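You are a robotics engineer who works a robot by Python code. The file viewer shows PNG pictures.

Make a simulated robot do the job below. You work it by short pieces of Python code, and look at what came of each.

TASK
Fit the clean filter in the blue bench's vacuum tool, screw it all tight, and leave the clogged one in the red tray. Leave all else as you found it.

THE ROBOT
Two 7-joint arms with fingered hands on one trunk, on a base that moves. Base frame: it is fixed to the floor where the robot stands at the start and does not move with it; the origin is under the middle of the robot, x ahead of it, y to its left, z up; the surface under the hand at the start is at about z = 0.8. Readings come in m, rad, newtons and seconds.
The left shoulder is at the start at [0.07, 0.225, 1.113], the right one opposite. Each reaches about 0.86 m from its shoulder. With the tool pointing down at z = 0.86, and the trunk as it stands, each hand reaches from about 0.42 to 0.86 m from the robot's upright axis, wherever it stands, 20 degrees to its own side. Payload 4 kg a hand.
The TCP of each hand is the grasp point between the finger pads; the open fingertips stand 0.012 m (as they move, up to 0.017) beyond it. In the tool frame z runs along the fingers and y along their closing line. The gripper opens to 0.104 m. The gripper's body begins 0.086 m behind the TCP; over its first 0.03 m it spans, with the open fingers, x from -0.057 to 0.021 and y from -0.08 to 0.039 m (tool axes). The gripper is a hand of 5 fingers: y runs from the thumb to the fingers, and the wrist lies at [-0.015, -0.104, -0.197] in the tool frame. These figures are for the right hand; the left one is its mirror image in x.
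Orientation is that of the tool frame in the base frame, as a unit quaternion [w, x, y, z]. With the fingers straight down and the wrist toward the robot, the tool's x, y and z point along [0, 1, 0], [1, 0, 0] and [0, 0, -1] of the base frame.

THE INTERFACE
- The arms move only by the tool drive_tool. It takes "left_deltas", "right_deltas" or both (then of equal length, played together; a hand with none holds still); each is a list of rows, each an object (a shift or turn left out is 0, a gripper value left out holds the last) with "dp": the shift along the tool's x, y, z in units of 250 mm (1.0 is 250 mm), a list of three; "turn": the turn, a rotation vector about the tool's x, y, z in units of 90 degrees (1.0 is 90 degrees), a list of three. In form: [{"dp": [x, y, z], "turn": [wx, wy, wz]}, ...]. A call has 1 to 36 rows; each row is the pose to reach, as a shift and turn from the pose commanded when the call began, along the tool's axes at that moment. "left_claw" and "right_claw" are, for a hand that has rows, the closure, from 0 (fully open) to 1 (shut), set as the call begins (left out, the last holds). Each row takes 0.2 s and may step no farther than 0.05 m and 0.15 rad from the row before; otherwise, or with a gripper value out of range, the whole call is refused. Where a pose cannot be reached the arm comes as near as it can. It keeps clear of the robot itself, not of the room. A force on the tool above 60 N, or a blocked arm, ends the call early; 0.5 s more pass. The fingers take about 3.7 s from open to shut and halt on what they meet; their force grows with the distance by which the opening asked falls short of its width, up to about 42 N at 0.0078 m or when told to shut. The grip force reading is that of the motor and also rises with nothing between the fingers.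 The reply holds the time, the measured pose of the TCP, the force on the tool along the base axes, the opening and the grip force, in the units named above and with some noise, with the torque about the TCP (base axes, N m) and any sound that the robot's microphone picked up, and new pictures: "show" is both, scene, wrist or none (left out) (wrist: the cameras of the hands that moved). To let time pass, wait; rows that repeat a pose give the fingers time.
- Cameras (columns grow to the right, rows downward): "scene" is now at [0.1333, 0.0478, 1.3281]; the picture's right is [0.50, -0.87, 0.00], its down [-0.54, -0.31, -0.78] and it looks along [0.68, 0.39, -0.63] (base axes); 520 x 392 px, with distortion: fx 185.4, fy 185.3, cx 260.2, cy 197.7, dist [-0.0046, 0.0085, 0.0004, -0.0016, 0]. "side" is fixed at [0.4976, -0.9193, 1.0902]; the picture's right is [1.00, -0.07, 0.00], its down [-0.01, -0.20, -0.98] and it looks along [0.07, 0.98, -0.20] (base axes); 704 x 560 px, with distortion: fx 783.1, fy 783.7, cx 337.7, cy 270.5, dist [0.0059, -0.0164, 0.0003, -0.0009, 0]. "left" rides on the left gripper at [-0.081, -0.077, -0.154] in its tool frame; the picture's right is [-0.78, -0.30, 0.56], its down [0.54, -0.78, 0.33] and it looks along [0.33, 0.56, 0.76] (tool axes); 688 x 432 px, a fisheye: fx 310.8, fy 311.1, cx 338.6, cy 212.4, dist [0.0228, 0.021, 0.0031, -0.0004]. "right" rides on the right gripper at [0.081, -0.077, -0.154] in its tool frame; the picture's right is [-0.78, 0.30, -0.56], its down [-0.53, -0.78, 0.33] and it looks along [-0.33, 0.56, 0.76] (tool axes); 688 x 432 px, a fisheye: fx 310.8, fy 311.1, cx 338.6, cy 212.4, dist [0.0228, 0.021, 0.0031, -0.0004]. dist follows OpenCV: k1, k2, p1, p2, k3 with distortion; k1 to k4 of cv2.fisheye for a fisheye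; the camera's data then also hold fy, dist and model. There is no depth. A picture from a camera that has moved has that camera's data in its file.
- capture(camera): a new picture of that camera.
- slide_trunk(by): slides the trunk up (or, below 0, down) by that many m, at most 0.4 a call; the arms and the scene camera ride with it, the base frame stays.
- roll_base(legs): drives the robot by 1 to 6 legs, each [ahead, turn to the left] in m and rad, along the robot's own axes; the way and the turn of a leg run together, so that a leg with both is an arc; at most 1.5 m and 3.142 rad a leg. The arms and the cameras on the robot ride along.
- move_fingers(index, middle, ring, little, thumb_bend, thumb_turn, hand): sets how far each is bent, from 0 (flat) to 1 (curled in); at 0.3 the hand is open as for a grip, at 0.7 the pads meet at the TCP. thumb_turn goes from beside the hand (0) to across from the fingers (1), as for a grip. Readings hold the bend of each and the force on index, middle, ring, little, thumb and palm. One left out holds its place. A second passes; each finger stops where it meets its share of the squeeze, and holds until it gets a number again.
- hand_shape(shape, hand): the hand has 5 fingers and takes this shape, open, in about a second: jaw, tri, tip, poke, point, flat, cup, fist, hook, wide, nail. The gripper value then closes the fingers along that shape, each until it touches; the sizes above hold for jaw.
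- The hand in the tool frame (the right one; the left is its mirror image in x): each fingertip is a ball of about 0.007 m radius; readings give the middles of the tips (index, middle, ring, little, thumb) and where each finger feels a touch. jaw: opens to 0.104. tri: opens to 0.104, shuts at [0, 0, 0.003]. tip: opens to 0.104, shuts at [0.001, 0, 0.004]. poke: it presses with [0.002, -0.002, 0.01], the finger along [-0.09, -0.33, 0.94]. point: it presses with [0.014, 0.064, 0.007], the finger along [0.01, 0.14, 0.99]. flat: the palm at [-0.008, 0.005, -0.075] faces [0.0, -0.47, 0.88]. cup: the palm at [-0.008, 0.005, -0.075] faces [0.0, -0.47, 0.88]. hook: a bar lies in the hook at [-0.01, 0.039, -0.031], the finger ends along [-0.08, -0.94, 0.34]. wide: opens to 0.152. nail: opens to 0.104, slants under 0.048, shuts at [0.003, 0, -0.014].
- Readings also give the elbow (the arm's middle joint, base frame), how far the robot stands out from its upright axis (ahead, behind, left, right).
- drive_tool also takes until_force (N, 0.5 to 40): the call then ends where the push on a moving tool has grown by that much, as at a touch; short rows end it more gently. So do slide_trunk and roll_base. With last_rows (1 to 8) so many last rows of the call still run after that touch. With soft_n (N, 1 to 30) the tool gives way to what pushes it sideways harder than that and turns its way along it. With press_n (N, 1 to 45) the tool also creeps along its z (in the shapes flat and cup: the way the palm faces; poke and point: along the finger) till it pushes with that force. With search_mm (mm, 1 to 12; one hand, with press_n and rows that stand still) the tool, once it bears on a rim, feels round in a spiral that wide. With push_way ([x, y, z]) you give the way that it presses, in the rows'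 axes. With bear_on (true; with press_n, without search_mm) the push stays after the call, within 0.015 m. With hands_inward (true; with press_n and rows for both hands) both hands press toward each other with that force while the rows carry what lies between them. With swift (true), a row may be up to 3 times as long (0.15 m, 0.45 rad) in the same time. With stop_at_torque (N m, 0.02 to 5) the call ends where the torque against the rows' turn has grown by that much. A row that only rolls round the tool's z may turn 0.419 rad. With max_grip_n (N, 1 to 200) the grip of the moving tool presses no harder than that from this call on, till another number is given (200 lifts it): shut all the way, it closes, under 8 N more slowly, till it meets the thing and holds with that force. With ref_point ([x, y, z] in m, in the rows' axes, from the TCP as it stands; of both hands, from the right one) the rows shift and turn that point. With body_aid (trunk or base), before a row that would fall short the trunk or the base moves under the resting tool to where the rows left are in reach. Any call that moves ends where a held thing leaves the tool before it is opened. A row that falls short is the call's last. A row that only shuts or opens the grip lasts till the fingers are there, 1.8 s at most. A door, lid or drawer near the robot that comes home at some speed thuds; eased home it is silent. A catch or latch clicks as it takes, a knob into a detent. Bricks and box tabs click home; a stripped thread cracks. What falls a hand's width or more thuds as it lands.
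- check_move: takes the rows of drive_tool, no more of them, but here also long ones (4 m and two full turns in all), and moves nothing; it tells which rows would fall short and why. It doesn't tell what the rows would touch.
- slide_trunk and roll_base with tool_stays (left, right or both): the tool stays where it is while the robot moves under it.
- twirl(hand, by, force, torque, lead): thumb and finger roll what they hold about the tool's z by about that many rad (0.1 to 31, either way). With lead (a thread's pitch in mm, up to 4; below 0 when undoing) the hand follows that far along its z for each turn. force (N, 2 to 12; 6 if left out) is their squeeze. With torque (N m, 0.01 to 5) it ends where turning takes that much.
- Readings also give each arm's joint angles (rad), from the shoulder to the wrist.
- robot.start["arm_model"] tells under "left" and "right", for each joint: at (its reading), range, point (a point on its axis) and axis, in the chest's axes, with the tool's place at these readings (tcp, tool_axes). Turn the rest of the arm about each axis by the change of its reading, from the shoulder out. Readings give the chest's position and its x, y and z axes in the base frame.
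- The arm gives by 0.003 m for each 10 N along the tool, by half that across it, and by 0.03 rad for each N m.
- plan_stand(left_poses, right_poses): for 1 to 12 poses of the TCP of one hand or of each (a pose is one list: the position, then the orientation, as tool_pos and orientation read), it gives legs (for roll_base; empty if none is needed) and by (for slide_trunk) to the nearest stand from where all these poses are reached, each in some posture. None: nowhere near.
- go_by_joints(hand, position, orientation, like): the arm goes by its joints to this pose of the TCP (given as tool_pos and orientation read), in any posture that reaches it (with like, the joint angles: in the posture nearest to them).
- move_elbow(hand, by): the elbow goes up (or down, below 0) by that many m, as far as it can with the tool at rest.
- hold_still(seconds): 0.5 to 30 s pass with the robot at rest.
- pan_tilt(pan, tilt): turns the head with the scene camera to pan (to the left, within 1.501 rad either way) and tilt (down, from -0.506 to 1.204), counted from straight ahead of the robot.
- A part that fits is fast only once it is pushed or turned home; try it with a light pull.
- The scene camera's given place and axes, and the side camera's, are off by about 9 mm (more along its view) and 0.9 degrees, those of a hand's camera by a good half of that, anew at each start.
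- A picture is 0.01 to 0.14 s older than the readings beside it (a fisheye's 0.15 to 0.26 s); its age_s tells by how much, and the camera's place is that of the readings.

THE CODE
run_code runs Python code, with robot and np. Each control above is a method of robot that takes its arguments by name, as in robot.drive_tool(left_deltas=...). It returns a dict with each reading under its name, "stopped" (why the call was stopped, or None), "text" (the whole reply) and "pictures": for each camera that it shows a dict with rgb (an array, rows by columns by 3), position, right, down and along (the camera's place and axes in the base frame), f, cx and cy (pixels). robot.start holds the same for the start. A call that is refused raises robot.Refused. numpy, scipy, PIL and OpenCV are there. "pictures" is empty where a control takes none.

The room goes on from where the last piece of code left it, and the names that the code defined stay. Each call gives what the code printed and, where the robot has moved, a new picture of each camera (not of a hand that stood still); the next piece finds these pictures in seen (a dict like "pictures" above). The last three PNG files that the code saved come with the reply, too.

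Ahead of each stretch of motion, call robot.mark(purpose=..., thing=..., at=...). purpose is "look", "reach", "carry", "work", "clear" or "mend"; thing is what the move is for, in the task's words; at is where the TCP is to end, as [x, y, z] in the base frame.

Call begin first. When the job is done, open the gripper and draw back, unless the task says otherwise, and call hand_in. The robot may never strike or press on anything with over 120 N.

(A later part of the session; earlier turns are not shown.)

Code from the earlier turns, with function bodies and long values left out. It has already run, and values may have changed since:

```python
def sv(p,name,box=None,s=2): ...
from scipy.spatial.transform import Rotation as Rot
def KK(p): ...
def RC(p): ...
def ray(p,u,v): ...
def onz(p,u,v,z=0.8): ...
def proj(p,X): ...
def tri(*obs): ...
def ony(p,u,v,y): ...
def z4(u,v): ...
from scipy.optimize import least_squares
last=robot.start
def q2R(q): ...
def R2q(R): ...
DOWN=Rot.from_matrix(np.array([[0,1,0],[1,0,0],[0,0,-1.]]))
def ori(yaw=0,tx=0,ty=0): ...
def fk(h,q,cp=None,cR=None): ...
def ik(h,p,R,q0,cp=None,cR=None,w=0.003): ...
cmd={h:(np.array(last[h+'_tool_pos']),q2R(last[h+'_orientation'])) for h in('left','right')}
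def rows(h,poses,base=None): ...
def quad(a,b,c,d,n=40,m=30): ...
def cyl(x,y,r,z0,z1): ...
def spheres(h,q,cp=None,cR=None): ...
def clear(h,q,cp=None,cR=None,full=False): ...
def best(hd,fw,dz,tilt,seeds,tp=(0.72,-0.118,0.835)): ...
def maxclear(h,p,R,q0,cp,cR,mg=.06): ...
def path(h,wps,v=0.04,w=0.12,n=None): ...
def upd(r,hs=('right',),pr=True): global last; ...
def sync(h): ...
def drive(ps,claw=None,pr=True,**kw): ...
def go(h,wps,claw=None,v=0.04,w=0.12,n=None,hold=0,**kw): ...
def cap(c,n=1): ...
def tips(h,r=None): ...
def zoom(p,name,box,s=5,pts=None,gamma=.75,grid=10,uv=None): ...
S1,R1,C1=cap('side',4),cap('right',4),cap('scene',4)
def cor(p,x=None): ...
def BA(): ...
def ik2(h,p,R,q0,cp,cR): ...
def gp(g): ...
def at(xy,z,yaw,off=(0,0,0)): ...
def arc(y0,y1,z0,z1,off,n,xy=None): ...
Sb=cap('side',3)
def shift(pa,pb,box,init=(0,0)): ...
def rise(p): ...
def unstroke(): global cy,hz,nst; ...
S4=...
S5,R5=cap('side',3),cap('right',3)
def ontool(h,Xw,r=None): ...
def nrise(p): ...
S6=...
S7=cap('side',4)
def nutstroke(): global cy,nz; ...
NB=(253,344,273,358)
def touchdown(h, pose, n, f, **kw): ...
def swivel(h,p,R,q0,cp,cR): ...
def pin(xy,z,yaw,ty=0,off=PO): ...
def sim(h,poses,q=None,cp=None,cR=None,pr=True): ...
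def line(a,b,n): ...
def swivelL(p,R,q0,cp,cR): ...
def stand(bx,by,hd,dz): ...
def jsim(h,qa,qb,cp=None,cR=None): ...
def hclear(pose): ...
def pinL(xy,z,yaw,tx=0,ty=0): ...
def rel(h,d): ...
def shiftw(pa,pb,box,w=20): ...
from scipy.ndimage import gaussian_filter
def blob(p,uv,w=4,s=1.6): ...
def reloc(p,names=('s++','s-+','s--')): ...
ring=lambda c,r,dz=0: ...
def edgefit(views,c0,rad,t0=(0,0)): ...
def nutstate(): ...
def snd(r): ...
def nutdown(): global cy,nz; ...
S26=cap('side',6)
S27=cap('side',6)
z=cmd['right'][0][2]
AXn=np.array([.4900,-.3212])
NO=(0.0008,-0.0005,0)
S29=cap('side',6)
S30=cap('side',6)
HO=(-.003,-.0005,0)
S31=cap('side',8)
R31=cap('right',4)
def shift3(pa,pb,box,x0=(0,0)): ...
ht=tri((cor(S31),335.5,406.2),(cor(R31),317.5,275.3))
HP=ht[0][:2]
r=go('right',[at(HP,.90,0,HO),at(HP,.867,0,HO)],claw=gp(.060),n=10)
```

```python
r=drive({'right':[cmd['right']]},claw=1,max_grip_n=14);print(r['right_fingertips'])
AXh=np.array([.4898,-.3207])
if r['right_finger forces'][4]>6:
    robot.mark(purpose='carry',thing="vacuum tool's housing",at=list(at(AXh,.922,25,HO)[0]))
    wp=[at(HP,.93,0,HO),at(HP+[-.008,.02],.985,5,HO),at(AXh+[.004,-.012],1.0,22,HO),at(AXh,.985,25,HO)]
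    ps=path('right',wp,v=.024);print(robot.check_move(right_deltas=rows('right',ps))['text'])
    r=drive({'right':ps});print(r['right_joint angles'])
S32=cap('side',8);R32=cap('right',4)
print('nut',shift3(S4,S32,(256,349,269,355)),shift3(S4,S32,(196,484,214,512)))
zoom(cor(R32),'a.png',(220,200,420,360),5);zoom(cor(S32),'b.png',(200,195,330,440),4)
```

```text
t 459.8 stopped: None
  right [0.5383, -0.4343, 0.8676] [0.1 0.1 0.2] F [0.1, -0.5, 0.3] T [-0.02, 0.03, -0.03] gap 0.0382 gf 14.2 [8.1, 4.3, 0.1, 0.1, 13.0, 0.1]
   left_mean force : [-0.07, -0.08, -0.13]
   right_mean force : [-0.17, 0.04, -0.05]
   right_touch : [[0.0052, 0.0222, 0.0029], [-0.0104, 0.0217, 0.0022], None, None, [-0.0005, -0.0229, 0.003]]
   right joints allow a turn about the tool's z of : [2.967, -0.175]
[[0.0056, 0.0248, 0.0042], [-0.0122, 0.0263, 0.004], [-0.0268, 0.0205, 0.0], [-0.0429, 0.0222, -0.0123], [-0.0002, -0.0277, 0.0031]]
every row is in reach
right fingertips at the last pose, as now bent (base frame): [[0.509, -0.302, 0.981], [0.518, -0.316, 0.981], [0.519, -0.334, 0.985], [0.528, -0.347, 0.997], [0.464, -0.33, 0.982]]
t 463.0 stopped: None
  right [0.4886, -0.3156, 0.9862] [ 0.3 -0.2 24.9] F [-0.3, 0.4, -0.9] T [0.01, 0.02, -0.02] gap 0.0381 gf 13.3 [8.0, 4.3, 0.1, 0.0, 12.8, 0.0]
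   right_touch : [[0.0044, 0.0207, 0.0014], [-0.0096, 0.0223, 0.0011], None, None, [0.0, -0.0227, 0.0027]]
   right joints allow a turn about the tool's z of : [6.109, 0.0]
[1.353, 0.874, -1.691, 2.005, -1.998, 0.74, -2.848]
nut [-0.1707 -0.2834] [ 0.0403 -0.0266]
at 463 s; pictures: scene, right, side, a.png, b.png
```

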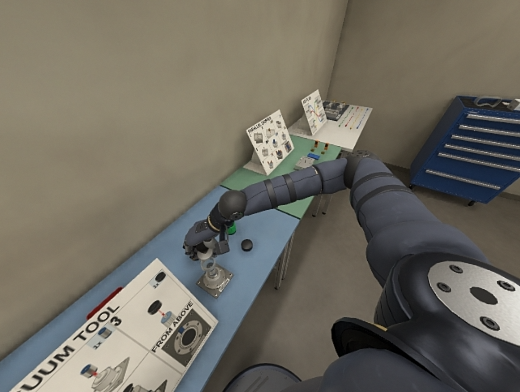

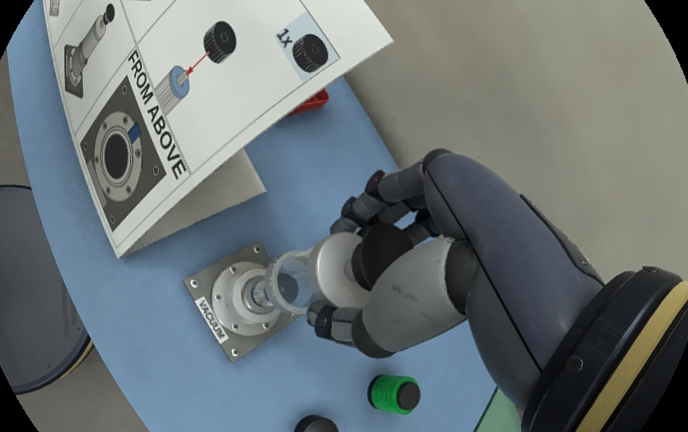

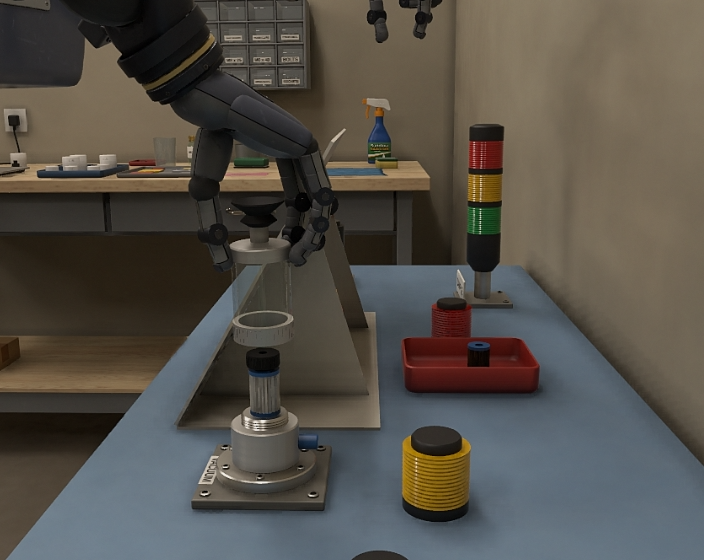

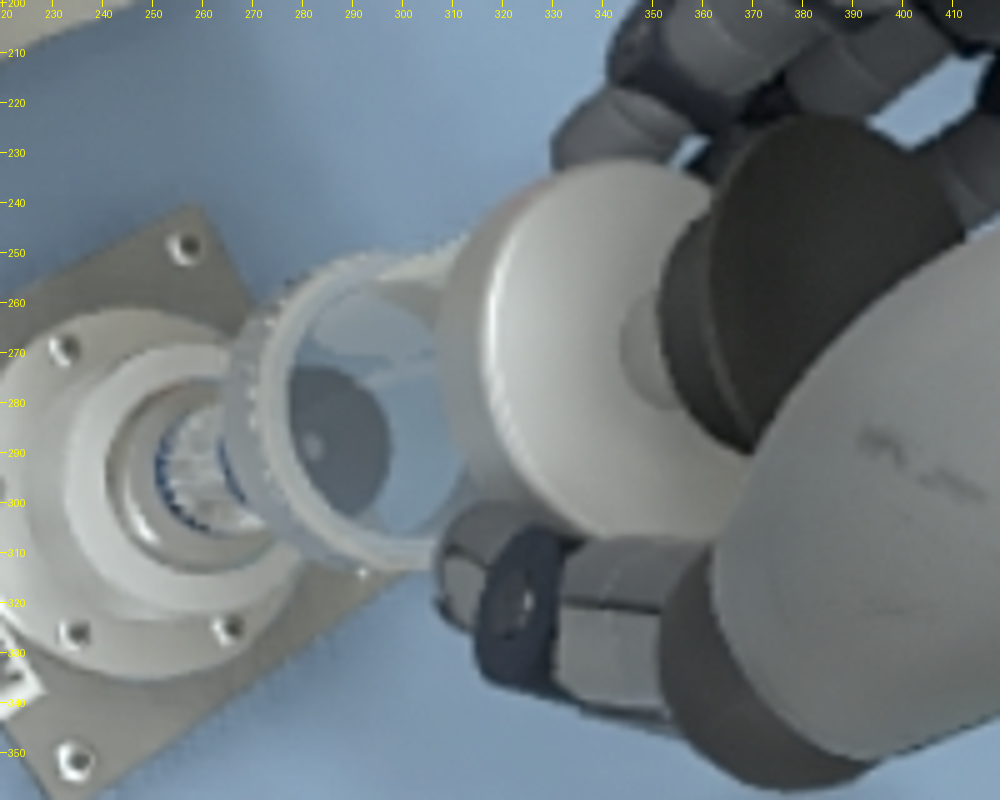

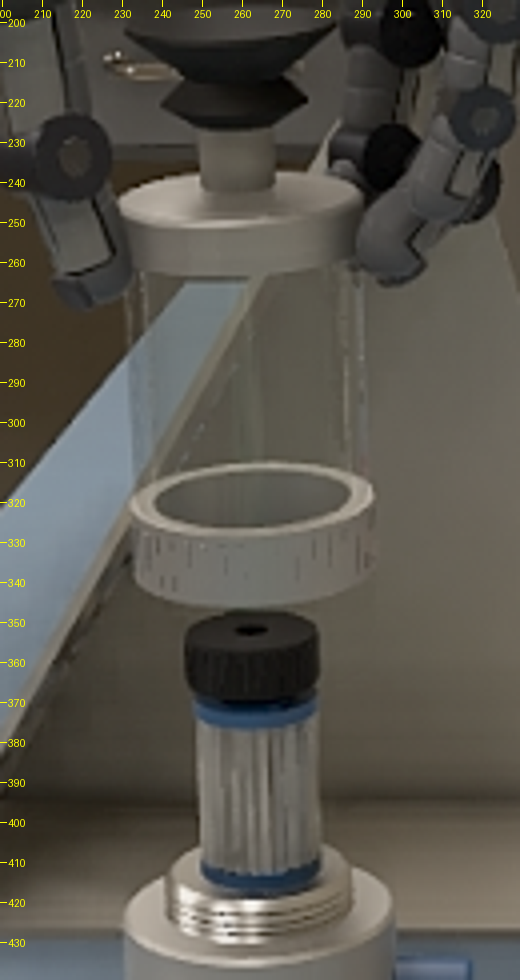

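```python
def edge(p,u0,u1,v0,v1):
    g=((p['rgb']/255.)**2.2).mean(2)[v0:v1+1,u0:u1].mean(1);a,b=g[:2].mean(),g[-1];return v0-.5+((g-b)/(a-b)).sum()
for n,p in(('orig',S4),('orig2',S5),('S6',S6),('S7 +.33',S7),('S26',S26),('S27',S27),('S29',S29),('S30',S30),('S31',S31),('S32',S32)):print(n,round(edge(p,262,270,343,349),3),round(edge(p,268,275,343,351),3))
Rr=reloc(R32);Ss=cor(S32)
rt=tri((Ss,262.5,319.4),(Rr,298.5,281.5));ct=tri((Ss,259.2,244),(Rr,352,269.5));print(rt,ct)
pts=np.r_[ring(rt[0],.0235),ring(rt[0],.019),ring(ct[0],.0233)]
zoom(Rr,'a.png',(240,210,400,330),6,pts);zoom(Ss,'b.png',(215,225,305,360),7,pts)
```

```text
orig 347.237 347.612
orig2 347.2 347.75
S6 347.361 347.784
S7 +.33 346.773 347.315
S26 347.375 347.749
S27 347.79 348.042
S29 347.415 347.901
S30 347.783 348.164
S31 347.422 347.803
S32 346.423 346.217
reloc [[-1.8, -2.2], [-1.4, -2.0], [-1.2, -2.3]] [ 0.0008  0.001  -0.0003 -0.0043  0.0031  0.0012]
(array([ 0.4903, -0.3192,  0.9312]), [0.0005, 0.0005]) (array([ 0.4904, -0.3229,  0.992 ]), [0.0006, 0.0006])
at 463 s; pictures: a.png, b.png
```

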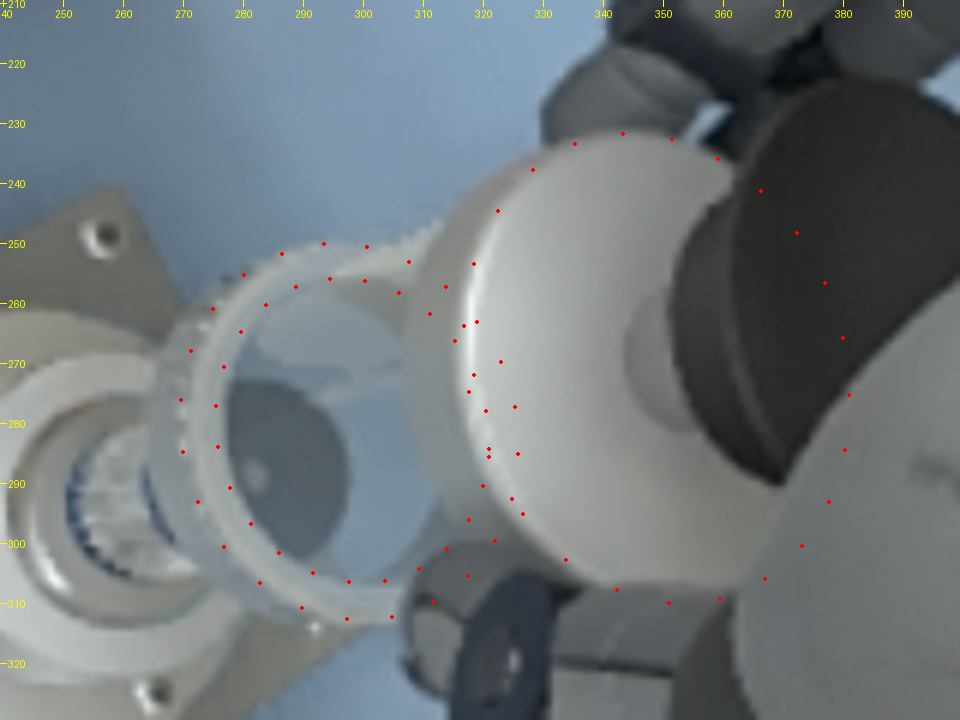

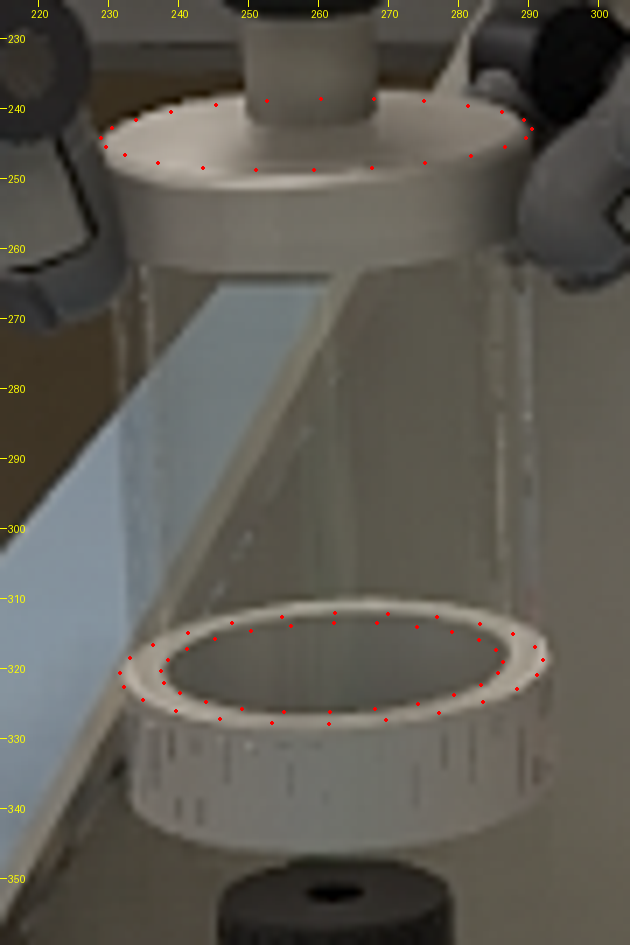

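```python
rt=tri((Ss,262.5,318.9),(Rr,300,281.5))[0];hb=rt+[0,.0005,-.0147];HB=ontool('right',hb);print(hb,HB)
sync('right');RH=Rot.from_euler('x',-1.5,degrees=True)*cmd['right'][1]
def hp(xy,z,dy=0):
    R=Rot.from_euler('z',dy,degrees=True)*RH;return (np.r_[xy,z]-R.apply(HB),R)
AXh=np.array([.4897,-.3206])
r=go('right',[hp(AXh,.90),hp(AXh,.859)],n=10)
S33=cap('side',4);R33=cap('right',4);Rr=reloc(R33);Ss=cor(S33)
rt2=np.array(r['right_tool_pos'])+q2R(r['right_orientation']).apply(HB)+[0,0,.0147];print(rt2,proj(Ss,rt2),proj(Rr,rt2))
ax=np.r_[AXh,rt2[2]];pts=np.r_[ring(ax,.0235),ring(ax,.019),ring(ax,.0233,.0605)]
zoom(Rr,'a.png',(240,210,400,330),6,pts);zoom(Ss,'b.png',(215,295,305,440),7,pts)
```

```text
[ 0.4906 -0.3193  0.9172] [-0.0046 -0.      0.069 ]
t 465.3 stopped: None
  right [0.4867, -0.3167, 0.9271] [-1.6  0.4 24.9] F [-0.7, -0.5, -1.3] T [0.02, 0.04, 0.02] gap 0.0381 gf 13.6 [8.0, 4.2, 0.0, 0.0, 12.6, 0.0]
   right_touch : [[0.0043, 0.0214, 0.001], [-0.0105, 0.0213, 0.0016], None, None, [0.0004, -0.0232, 0.003]]
   right joints allow a turn about the tool's z of : [6.109, -0.175]
reloc [[0.3, 0.1], [0.4, 0.1], [0.2, -0.3]] [ 0.     -0.0001 -0.0005 -0.0001 -0.0005 -0.0001]
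[ 0.4889 -0.3229  0.873 ] [[262.124  392.2035]] [[302.6376 285.09  ]]
at 465 s; pictures: scene, right, side, a.png, b.png
```

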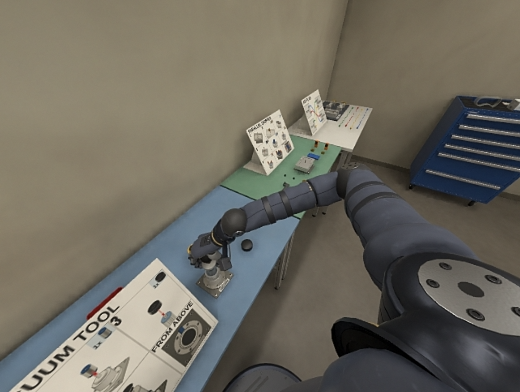

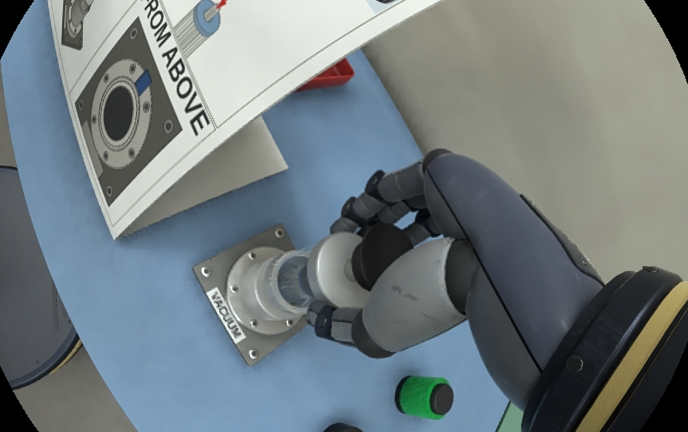

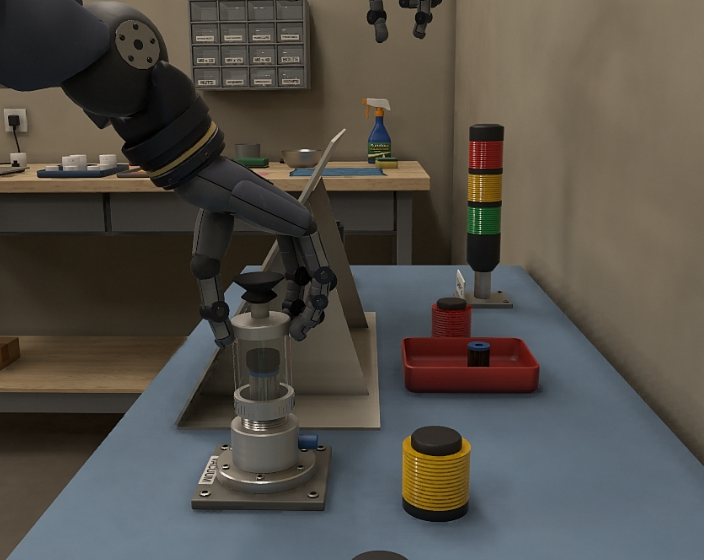

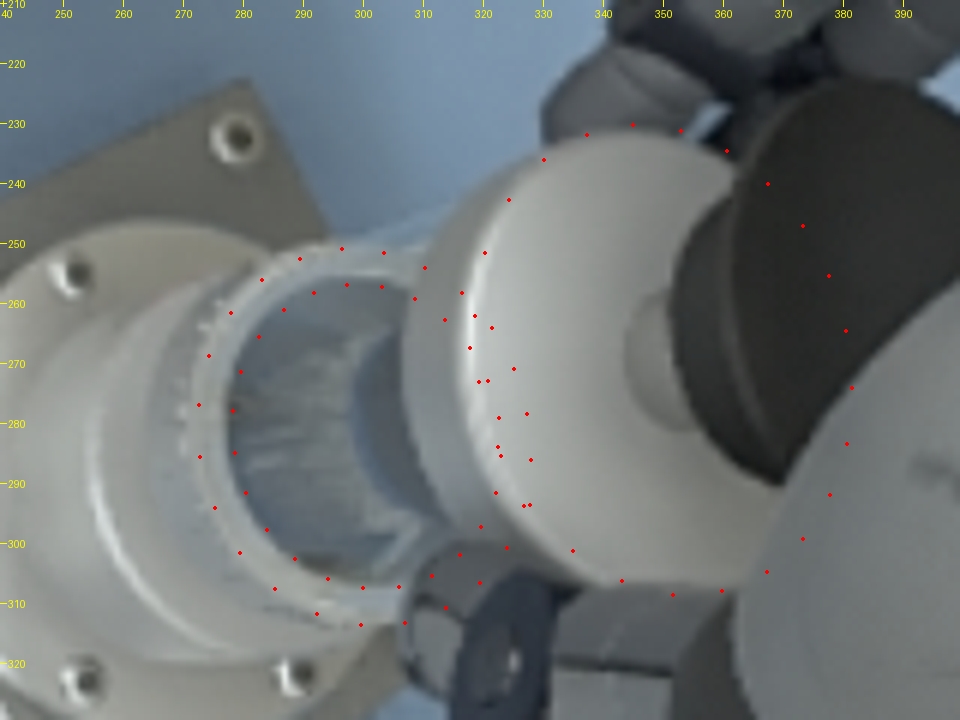

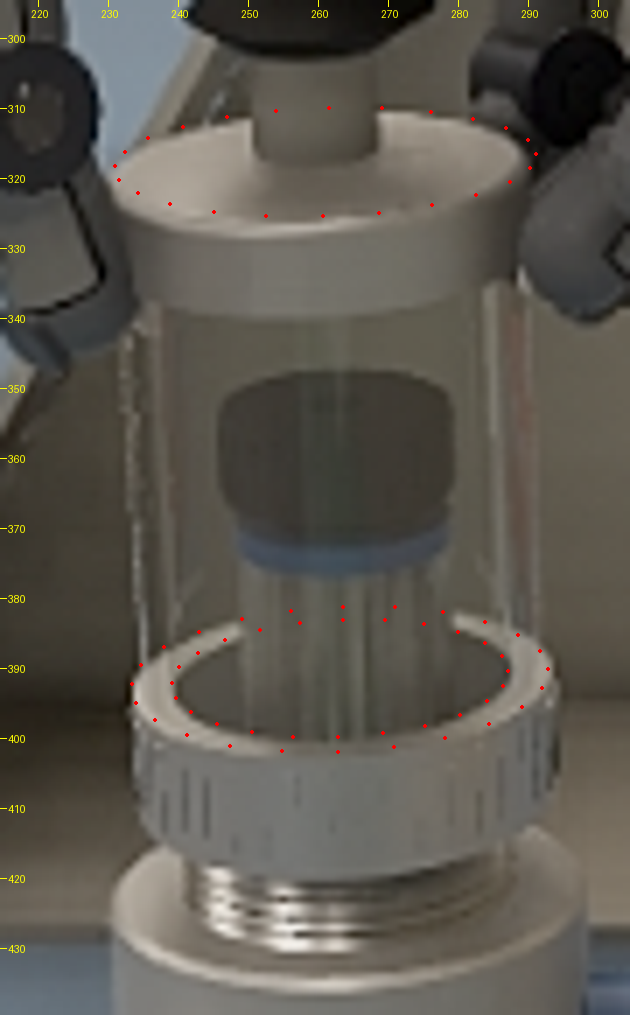

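```python
RH=Rot.from_euler('y',0.7,degrees=True)*RH;AXh=AXh+[-.0003,-.0005]
r=touchdown('right',hp(AXh,.847),10,4.0)
def hstate(nm='b.png'):
    p=cap('side',4);d=shift(S1,p,(240,284,284,303));d2=shift(S1,p,(233,400,248,420));print('rise',round(-d[1]*.772,2),'cup du',round(d[0],2),'ring',d2);zoom(p,nm,(205,265,325,440),6);return -d[1]*.772e-3
hstate()
```

```text
t 467.1 stopped: stopped in row 6 (right hand): the force on the tool changed by as much as was asked; the commanded pose now lies on the row's line, as far along as the tool got
  right [0.4876, -0.3181, 0.9206] [-1.5  1.1 25.1] F [0.3, 0.8, -2.9] T [-0.02, 0.08, -0.03] gap 0.0382 gf 14.2 [8.4, 4.6, 0.1, 0.0, 12.4, 0.1]
   right_touch : [[0.005, 0.0217, 0.0016], [-0.0094, 0.0221, 0.0023], None, None, [0.0005, -0.0238, 0.0039]]
   right joints allow a turn about the tool's z of : [6.109, 0.0]
   stopped in row 6 (right hand) : the force on the tool changed by as much as was asked; the commanded pose now lies on the row's line, as far along as the tool got
rise 4.17 cup du 1.14 ring [ 0.066  -4.5938]
at 467 s; pictures: scene, right, side, b.png
```

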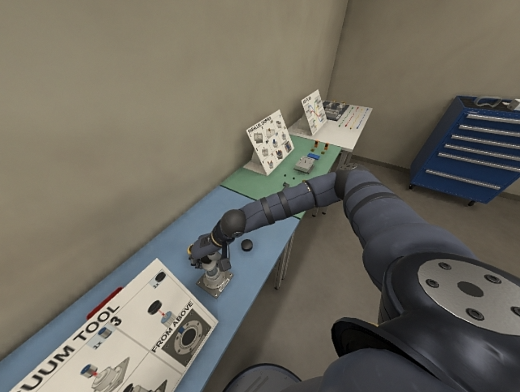

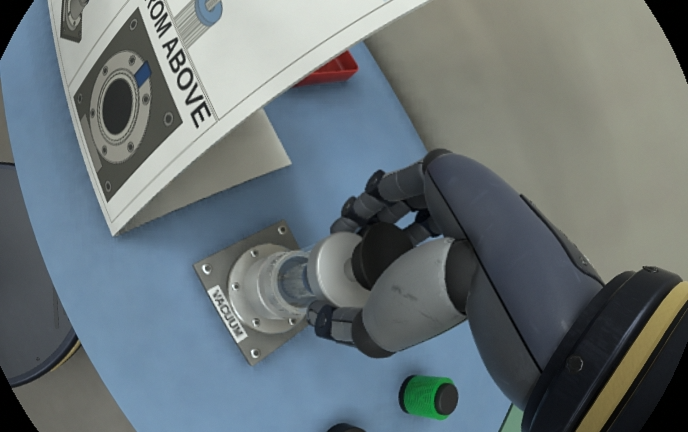

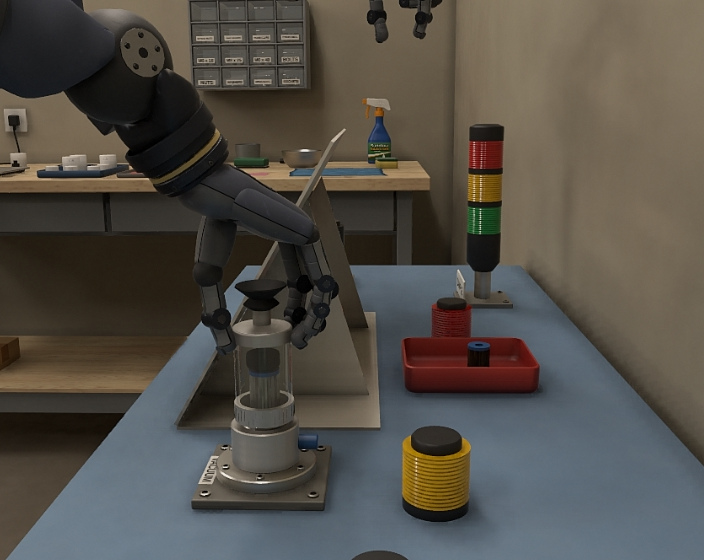

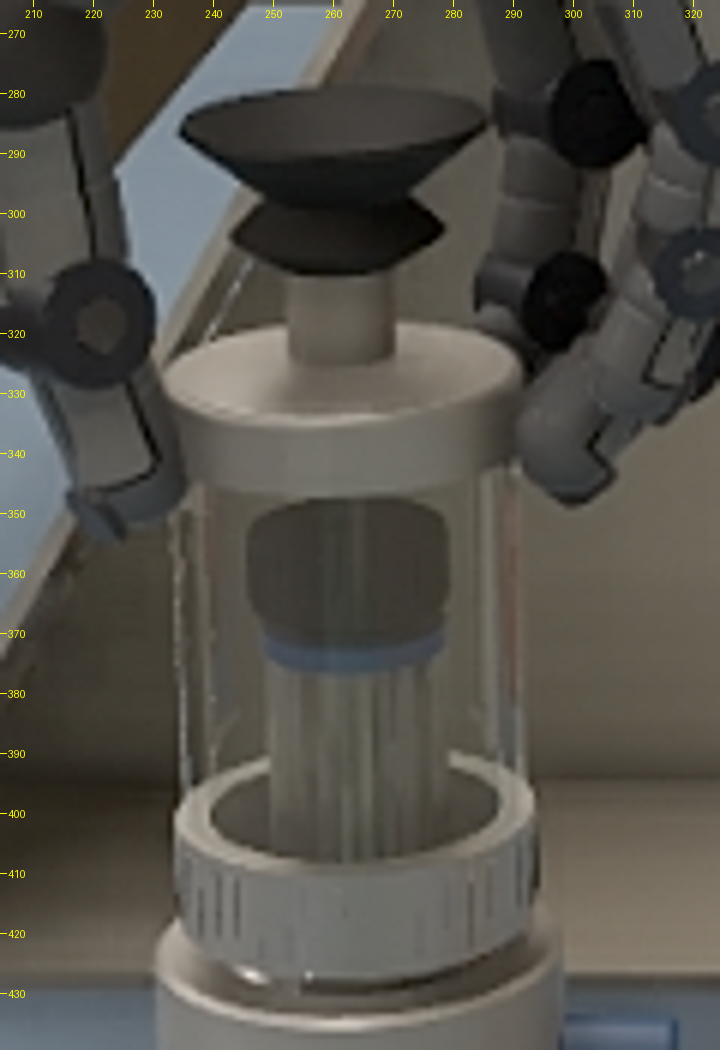

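```python
robot.mark(purpose='work',thing="vacuum tool's housing",at=list(at(AXh,.918,-38,HO)[0]))
zb=(cmd['right'][0]+cmd['right'][1].apply(HB))[2];k=np.arange(10);prof=np.minimum(1,np.minimum(k+1,10-k)/2.);u=np.cumsum(prof)/prof.sum()
r=drive({'right':[hp(AXh,zb-.001-.0008*s,-63*s) for s in u]},stop_at_torque=0.3)
hz=.0038;AXh=np.array([.4897,-.3205]);HO=(-.0035,-.0005,0)
def reopen(cy):
    global hz
    r2=drive({'right':[cmd['right']]+arc(cy,26,cmd['right'][0][2],.918+hz,HO,9,AXh)},claw=gp(.054),pr=False)
    n=rise(cap('side',3))/1000;d=n-hz;hz=n;print('rise',round(hz*1000,2),'d',round(d*1000,2),r2['time'],r2['stopped'],ontool('right',np.r_[AXh,.9145+hz]),snd(r2));return r2
def hdown():
    z=cmd['right'][0][2]
    r=drive({'right':[cmd['right']]+arc(26,-39,z,z-.0007,HO,9,AXh)},claw=1,max_grip_n=14,stop_at_torque=0.3,pr=False)
    print('   ',r['stopped'],r['right_force'],r['right_torque'],r['right_finger forces'],snd(r));return r
if not r['stopped']:
    reopen(-38)
    for i in range(2):
        r=hdown()
        if r['stopped']:break
        reopen(-39)
hstate();print(last['right_joint angles'],(q2R(last['right_orientation'])*DOWN.inv()).as_euler('xyz',degrees=True))
```

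```text
t 469.4 stopped: None
  right [0.4925, -0.3178, 0.9207] [ -0.6   0.6 -37.9] F [-1.9, 1.1, 1.0] T [-0.03, 0.02, 0.02] gap 0.0367 gf 13.8 [7.7, 4.4, 0.0, 0.0, 13.7, 0.0]
   right_touch : [[0.0041, 0.0209, 0.0033], [-0.0094, 0.022, 0.0025], None, None, [0.0001, -0.0237, 0.0019]]
   right joints allow a turn about the tool's z of : [5.061, -1.222]
rise 3.77 d -0.03 472.6 None [-0.0009  0.0002  0.0038] []
    None [-3.4, 4.7, 0.0] [0.03, 0.04, 0.03] [6.7, 4.0, 0.0, 0.0, 14.7, 0.0] []
rise 3.44 d -0.34 480.1 None [-0.002  -0.0007  0.0057] []
    None [-2.1, 1.9, 1.6] [0.01, 0.03, 0.03] [6.6, 4.6, 0.0, 0.0, 14.2, 0.0] []
rise 3.03 d -0.4 486.9 None [-0.0025  0.0012  0.004 ] []
rise 3.03 cup du 1.17 ring [ 0.0724 -3.3948]
[1.248, 0.834, -1.754, 1.906, -2.117, 0.62, -2.859] [-0.4859 -0.3037 25.9905]
at 487 s; pictures: scene, right, side, b.png
```

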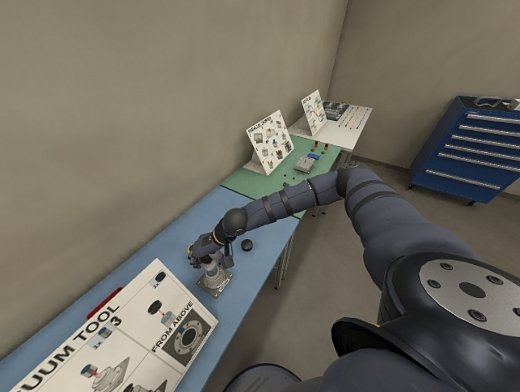

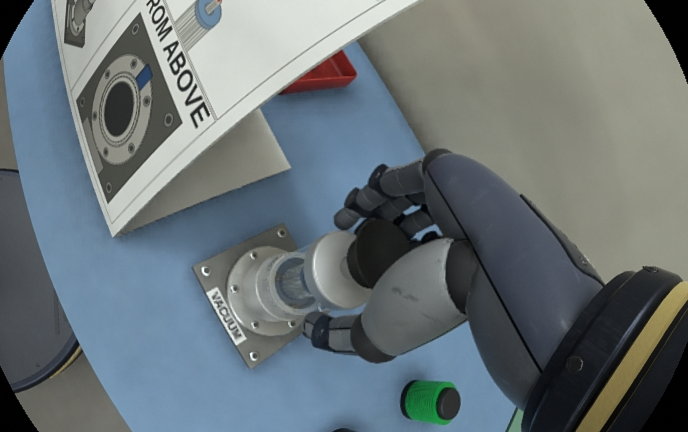

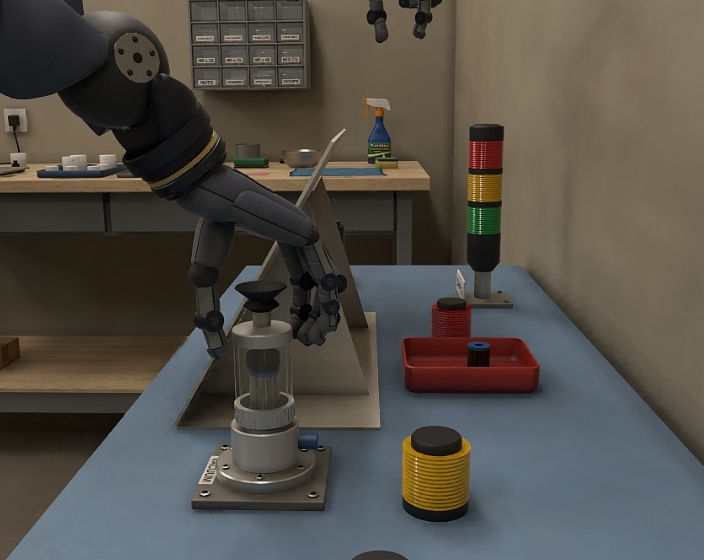

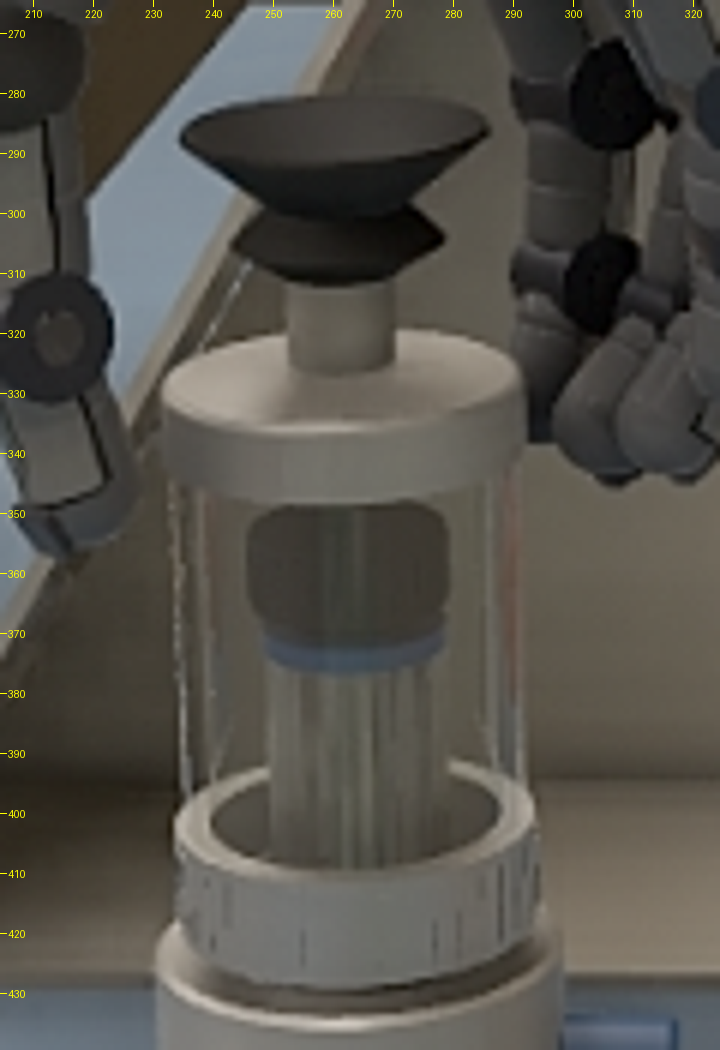

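```python
AXh=AXh+[-.0005,.0007]
for i in range(10):
    r=hdown()
    if r['stopped']:break
    reopen(-39)
    if hz<.0002 or r['right_torque'][2]>.12:break
hstate();print(last['right_joint angles'],(q2R(last['right_orientation'])*DOWN.inv()).as_euler('xyz',degrees=True))
```

```text
None [-1.9, -0.4, 0.7] [-0.01, 0.03, 0.06] [7.4, 4.5, 0.0, 0.1, 13.5, 0.0] []
rise 2.69 d -0.35 493.2 None [-0.0031  0.0001  0.0045] []
    None [0.0, 2.2, 0.6] [-0.02, -0.02, 0.03] [7.2, 4.4, 0.1, 0.0, 13.1, 0.0] []
rise 2.28 d -0.41 499.7 None [-0.003   0.0001  0.0041] []
    None [-1.0, 2.3, 1.6] [0.02, 0.01, 0.05] [7.1, 4.7, 0.0, 0.0, 12.9, 0.1] []
rise 1.93 d -0.35 506.2 None [-0.0025 -0.0008  0.0048] []
    None [0.2, 2.9, 1.8] [-0.02, -0.01, 0.05] [6.6, 4.7, 0.0, 0.0, 12.8, 0.0] []
rise 1.68 d -0.25 512.7 None [-0.0012  0.0019  0.0042] []
    None [-1.5, 3.4, 0.1] [0.02, 0.04, 0.03] [7.2, 3.2, 0.0, 0.1, 13.2, 0.0] []
rise 1.25 d -0.42 519.3 None [-0.0031  0.0005  0.0058] []
    None [-2.1, 3.7, 0.1] [0.04, 0.02, 0.03] [6.3, 3.4, 0.1, 0.0, 13.8, 0.0] []
rise 0.95 d -0.31 525.6 None [-0.0018 -0.0009  0.0065] []
    None [-2.2, 2.6, 1.9] [0.06, 0.03, 0.05] [6.5, 4.1, 0.1, 0.0, 14.1, 0.0] []
rise 0.54 d -0.4 532.3 None [-0.0015  0.001   0.0036] []
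    None [-0.3, 3.6, -0.2] [0.02, 0.0, 0.21] [7.4, 3.4, 0.0, 0.0, 13.2, 0.0] []
rise 0.28 d -0.26 538.9 None [-0.0014  0.0016  0.003 ] []
rise 0.28 cup du 1.12 ring [ 0.1085 -0.0218]
[1.25, 0.829, -1.765, 1.902, -2.128, 0.614, -2.848] [-0.328  -0.3401 25.9902]
at 539 s; pictures: scene, side, b.png
```

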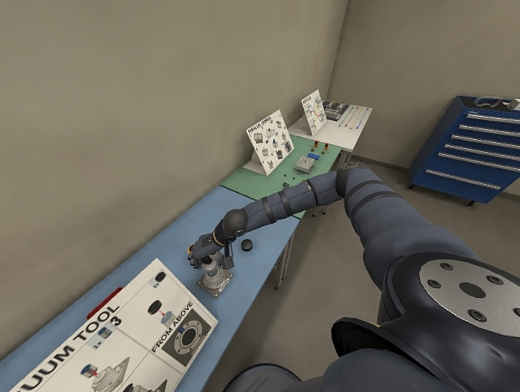

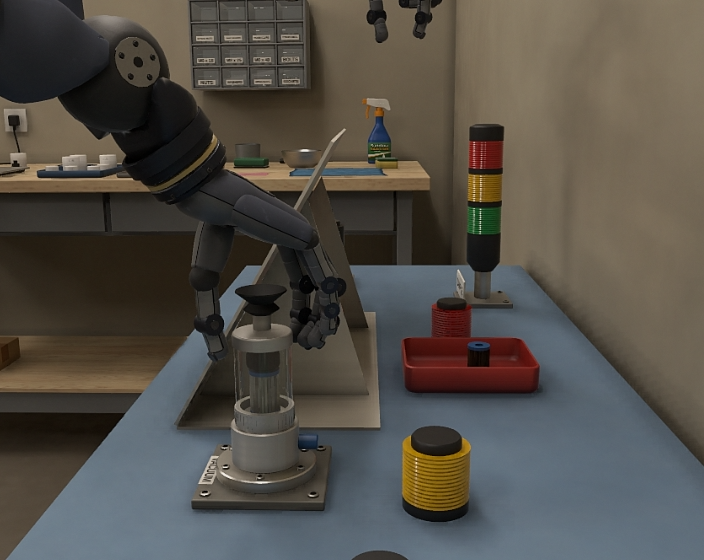

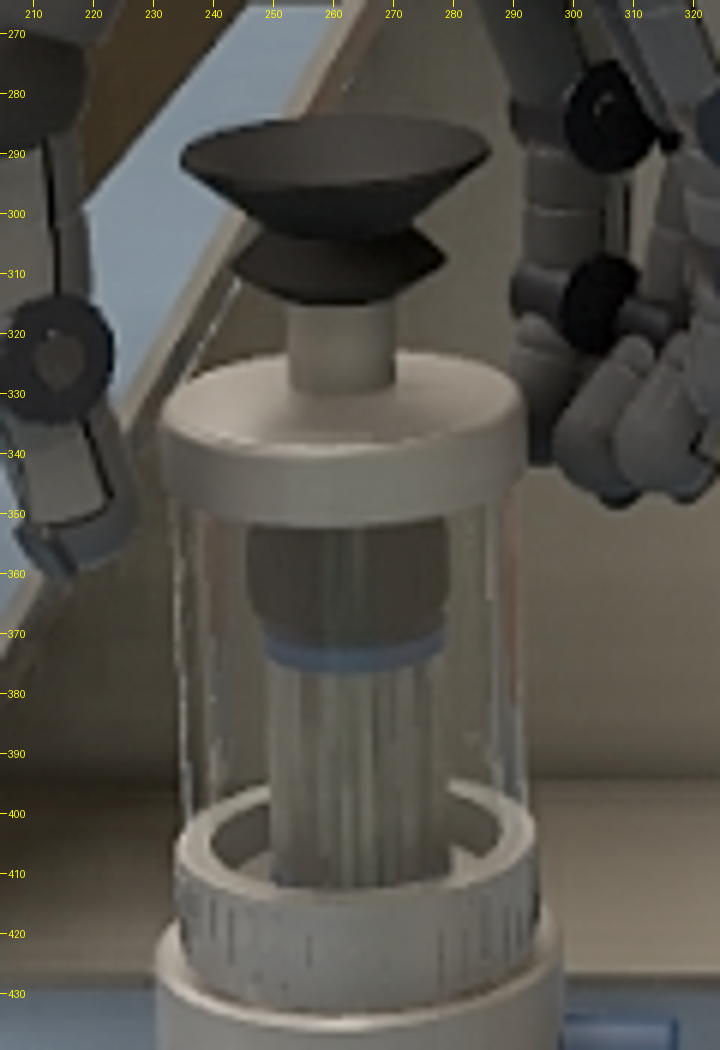

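```python
def hrise(p):
    return [round(-shift3(S1,p,b)[1]*.78,2) for b in((253,296,272,320),(250,334,274,356),(252,409,276,417))]
print(hrise(Sb),hrise(cap('side',6)))
z=cmd['right'][0][2];AXh=AXh+[0,.0005]
r=drive({'right':[cmd['right']]},claw=1,max_grip_n=32)
r=drive({'right':[cmd['right']]*2+arc(26,-39,z,z-.0003,HO,24,AXh)},stop_at_torque=0.6);print(r['right_fingertips'],snd(r))
S35=cap('side',6);print(hrise(S35));zoom(S35,'b.png',(205,265,325,440),6)
```

```text
[np.float64(0.27), np.float64(0.17), np.float64(0.37)] [np.float64(0.15), np.float64(-0.01), np.float64(0.17)]
t 540.2 stopped: None
  right [0.4863, -0.3191, 0.9178] [-0.4 -0.2 26. ] F [-2.7, -1.3, 0.8] T [0.0, 0.05, -0.04] gap 0.0342 gf 31.7 [16.3, 9.9, 0.0, 0.0, 29.4, 0.1]
   left_mean force : [-0.01, 0.12, -0.06]
   right_mean force : [-0.16, -0.15, 0.03]
   right_touch : [[0.0058, 0.0232, 0.0043], [-0.0101, 0.0243, 0.0041], None, None, [0.0002, -0.0221, 0.003]]
   right joints allow a turn about the tool's z of : [6.283, 0.0]
t 544.4 stopped: stopped in row 13 (right hand): the torque grew by the amount asked; the commanded pose is now the measured one
  right [0.4883, -0.3176, 0.9179] [-0.4 -0.6  2.3] F [-1.6, 0.7, -0.5] T [0.0, 0.06, 0.54] gap 0.0322 gf 31.4 [19.7, 9.8, 0.0, 0.0, 29.3, 0.0]
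   right_touch : [[0.0058, 0.0216, 0.0042], [-0.0089, 0.0242, 0.0042], None, None, [-0.0022, -0.0219, 0.0025]]
   right joints allow a turn about the tool's z of : [5.76, -0.524]
   stopped in row 13 (right hand) : the torque grew by the amount asked; the commanded pose is now the measured one
[[0.0078, 0.0256, 0.0041], [-0.0117, 0.0275, 0.0031], [-0.027, 0.0196, -0.0003], [-0.042, 0.0221, -0.0118], [-0.0019, -0.0262, 0.003]] []
[np.float64(0.03), np.float64(-0.1), np.float64(0.12)]
at 544 s; pictures: scene, right, side, b.png
```

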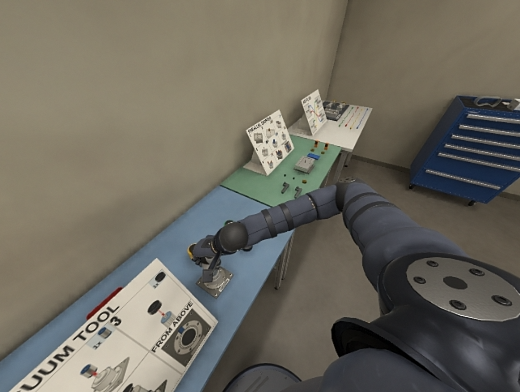

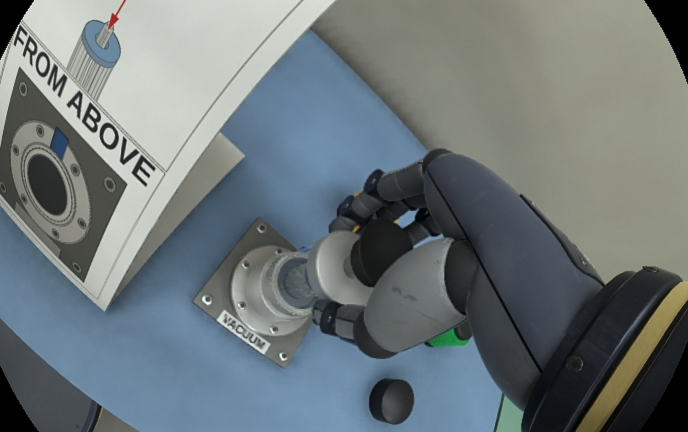

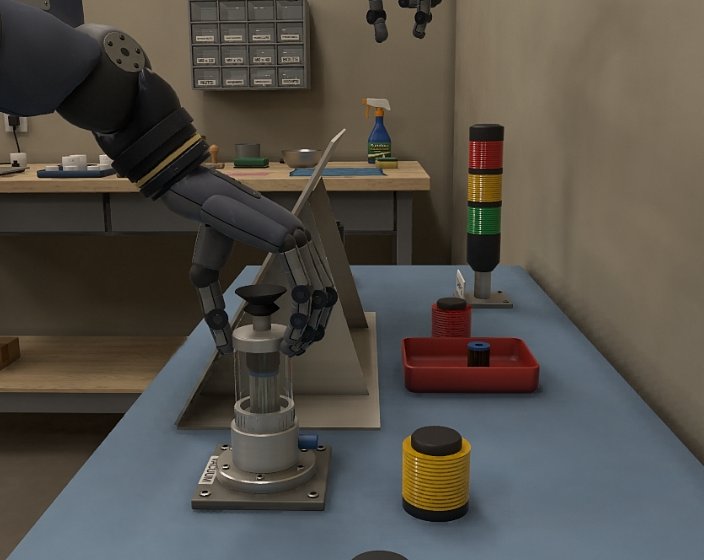

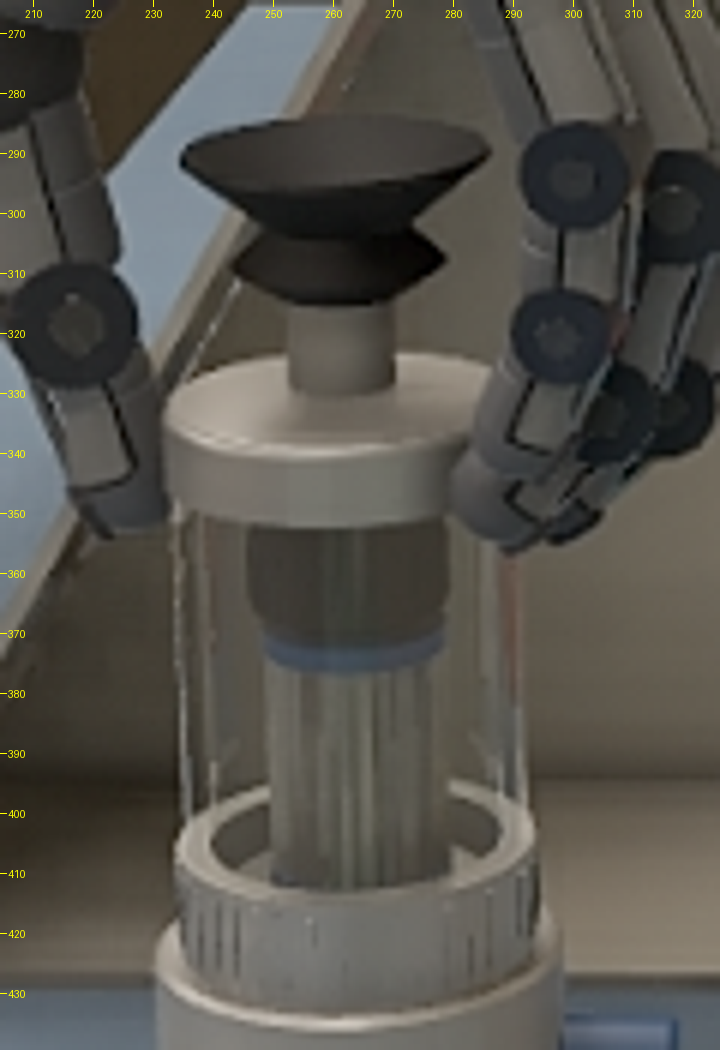

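```python
p0,R0=cmd['right'];c0=np.r_[.4897,-.3204,p0[2]]
ps=[(c0+Rot.from_euler('z',a,degrees=True).apply(p0-c0),Rot.from_euler('z',a,degrees=True)*R0) for a in np.linspace(-1.5,-22,14)]
r=drive({'right':ps},stop_at_torque=0.33);print(r['right_fingertips'],snd(r))
S36=cap('side',6);print(hrise(S36));zoom(S36,'b.png',(205,265,325,440),6)
```

```text
t 547.9 stopped: None
  right [0.4998, -0.3094, 0.9191] [  0.1  -2.  -19.4] F [17.7, 13.0, 0.7] T [-0.19, -0.6, 0.5] gap 0.0164 gf 31.8 [17.7, 12.0, 4.9, 0.0, 23.9, 0.0]
   right_touch : [[0.005, 0.0114, 0.003], [-0.0111, 0.0176, 0.0051], [-0.0246, 0.0155, 0.0007], None, [0.0079, 0.0069, -0.0016]]
   right joints allow a turn about the tool's z of : [5.411, -0.873]
[[0.0057, 0.0134, 0.0042], [-0.0114, 0.022, 0.0051], [-0.0266, 0.0185, 0.0], [-0.0431, 0.0132, -0.012], [0.0126, 0.0098, -0.0076]] []
[np.float64(0.0), np.float64(0.02), np.float64(0.14)]
at 548 s; pictures: scene, right, left, side, b.png
```

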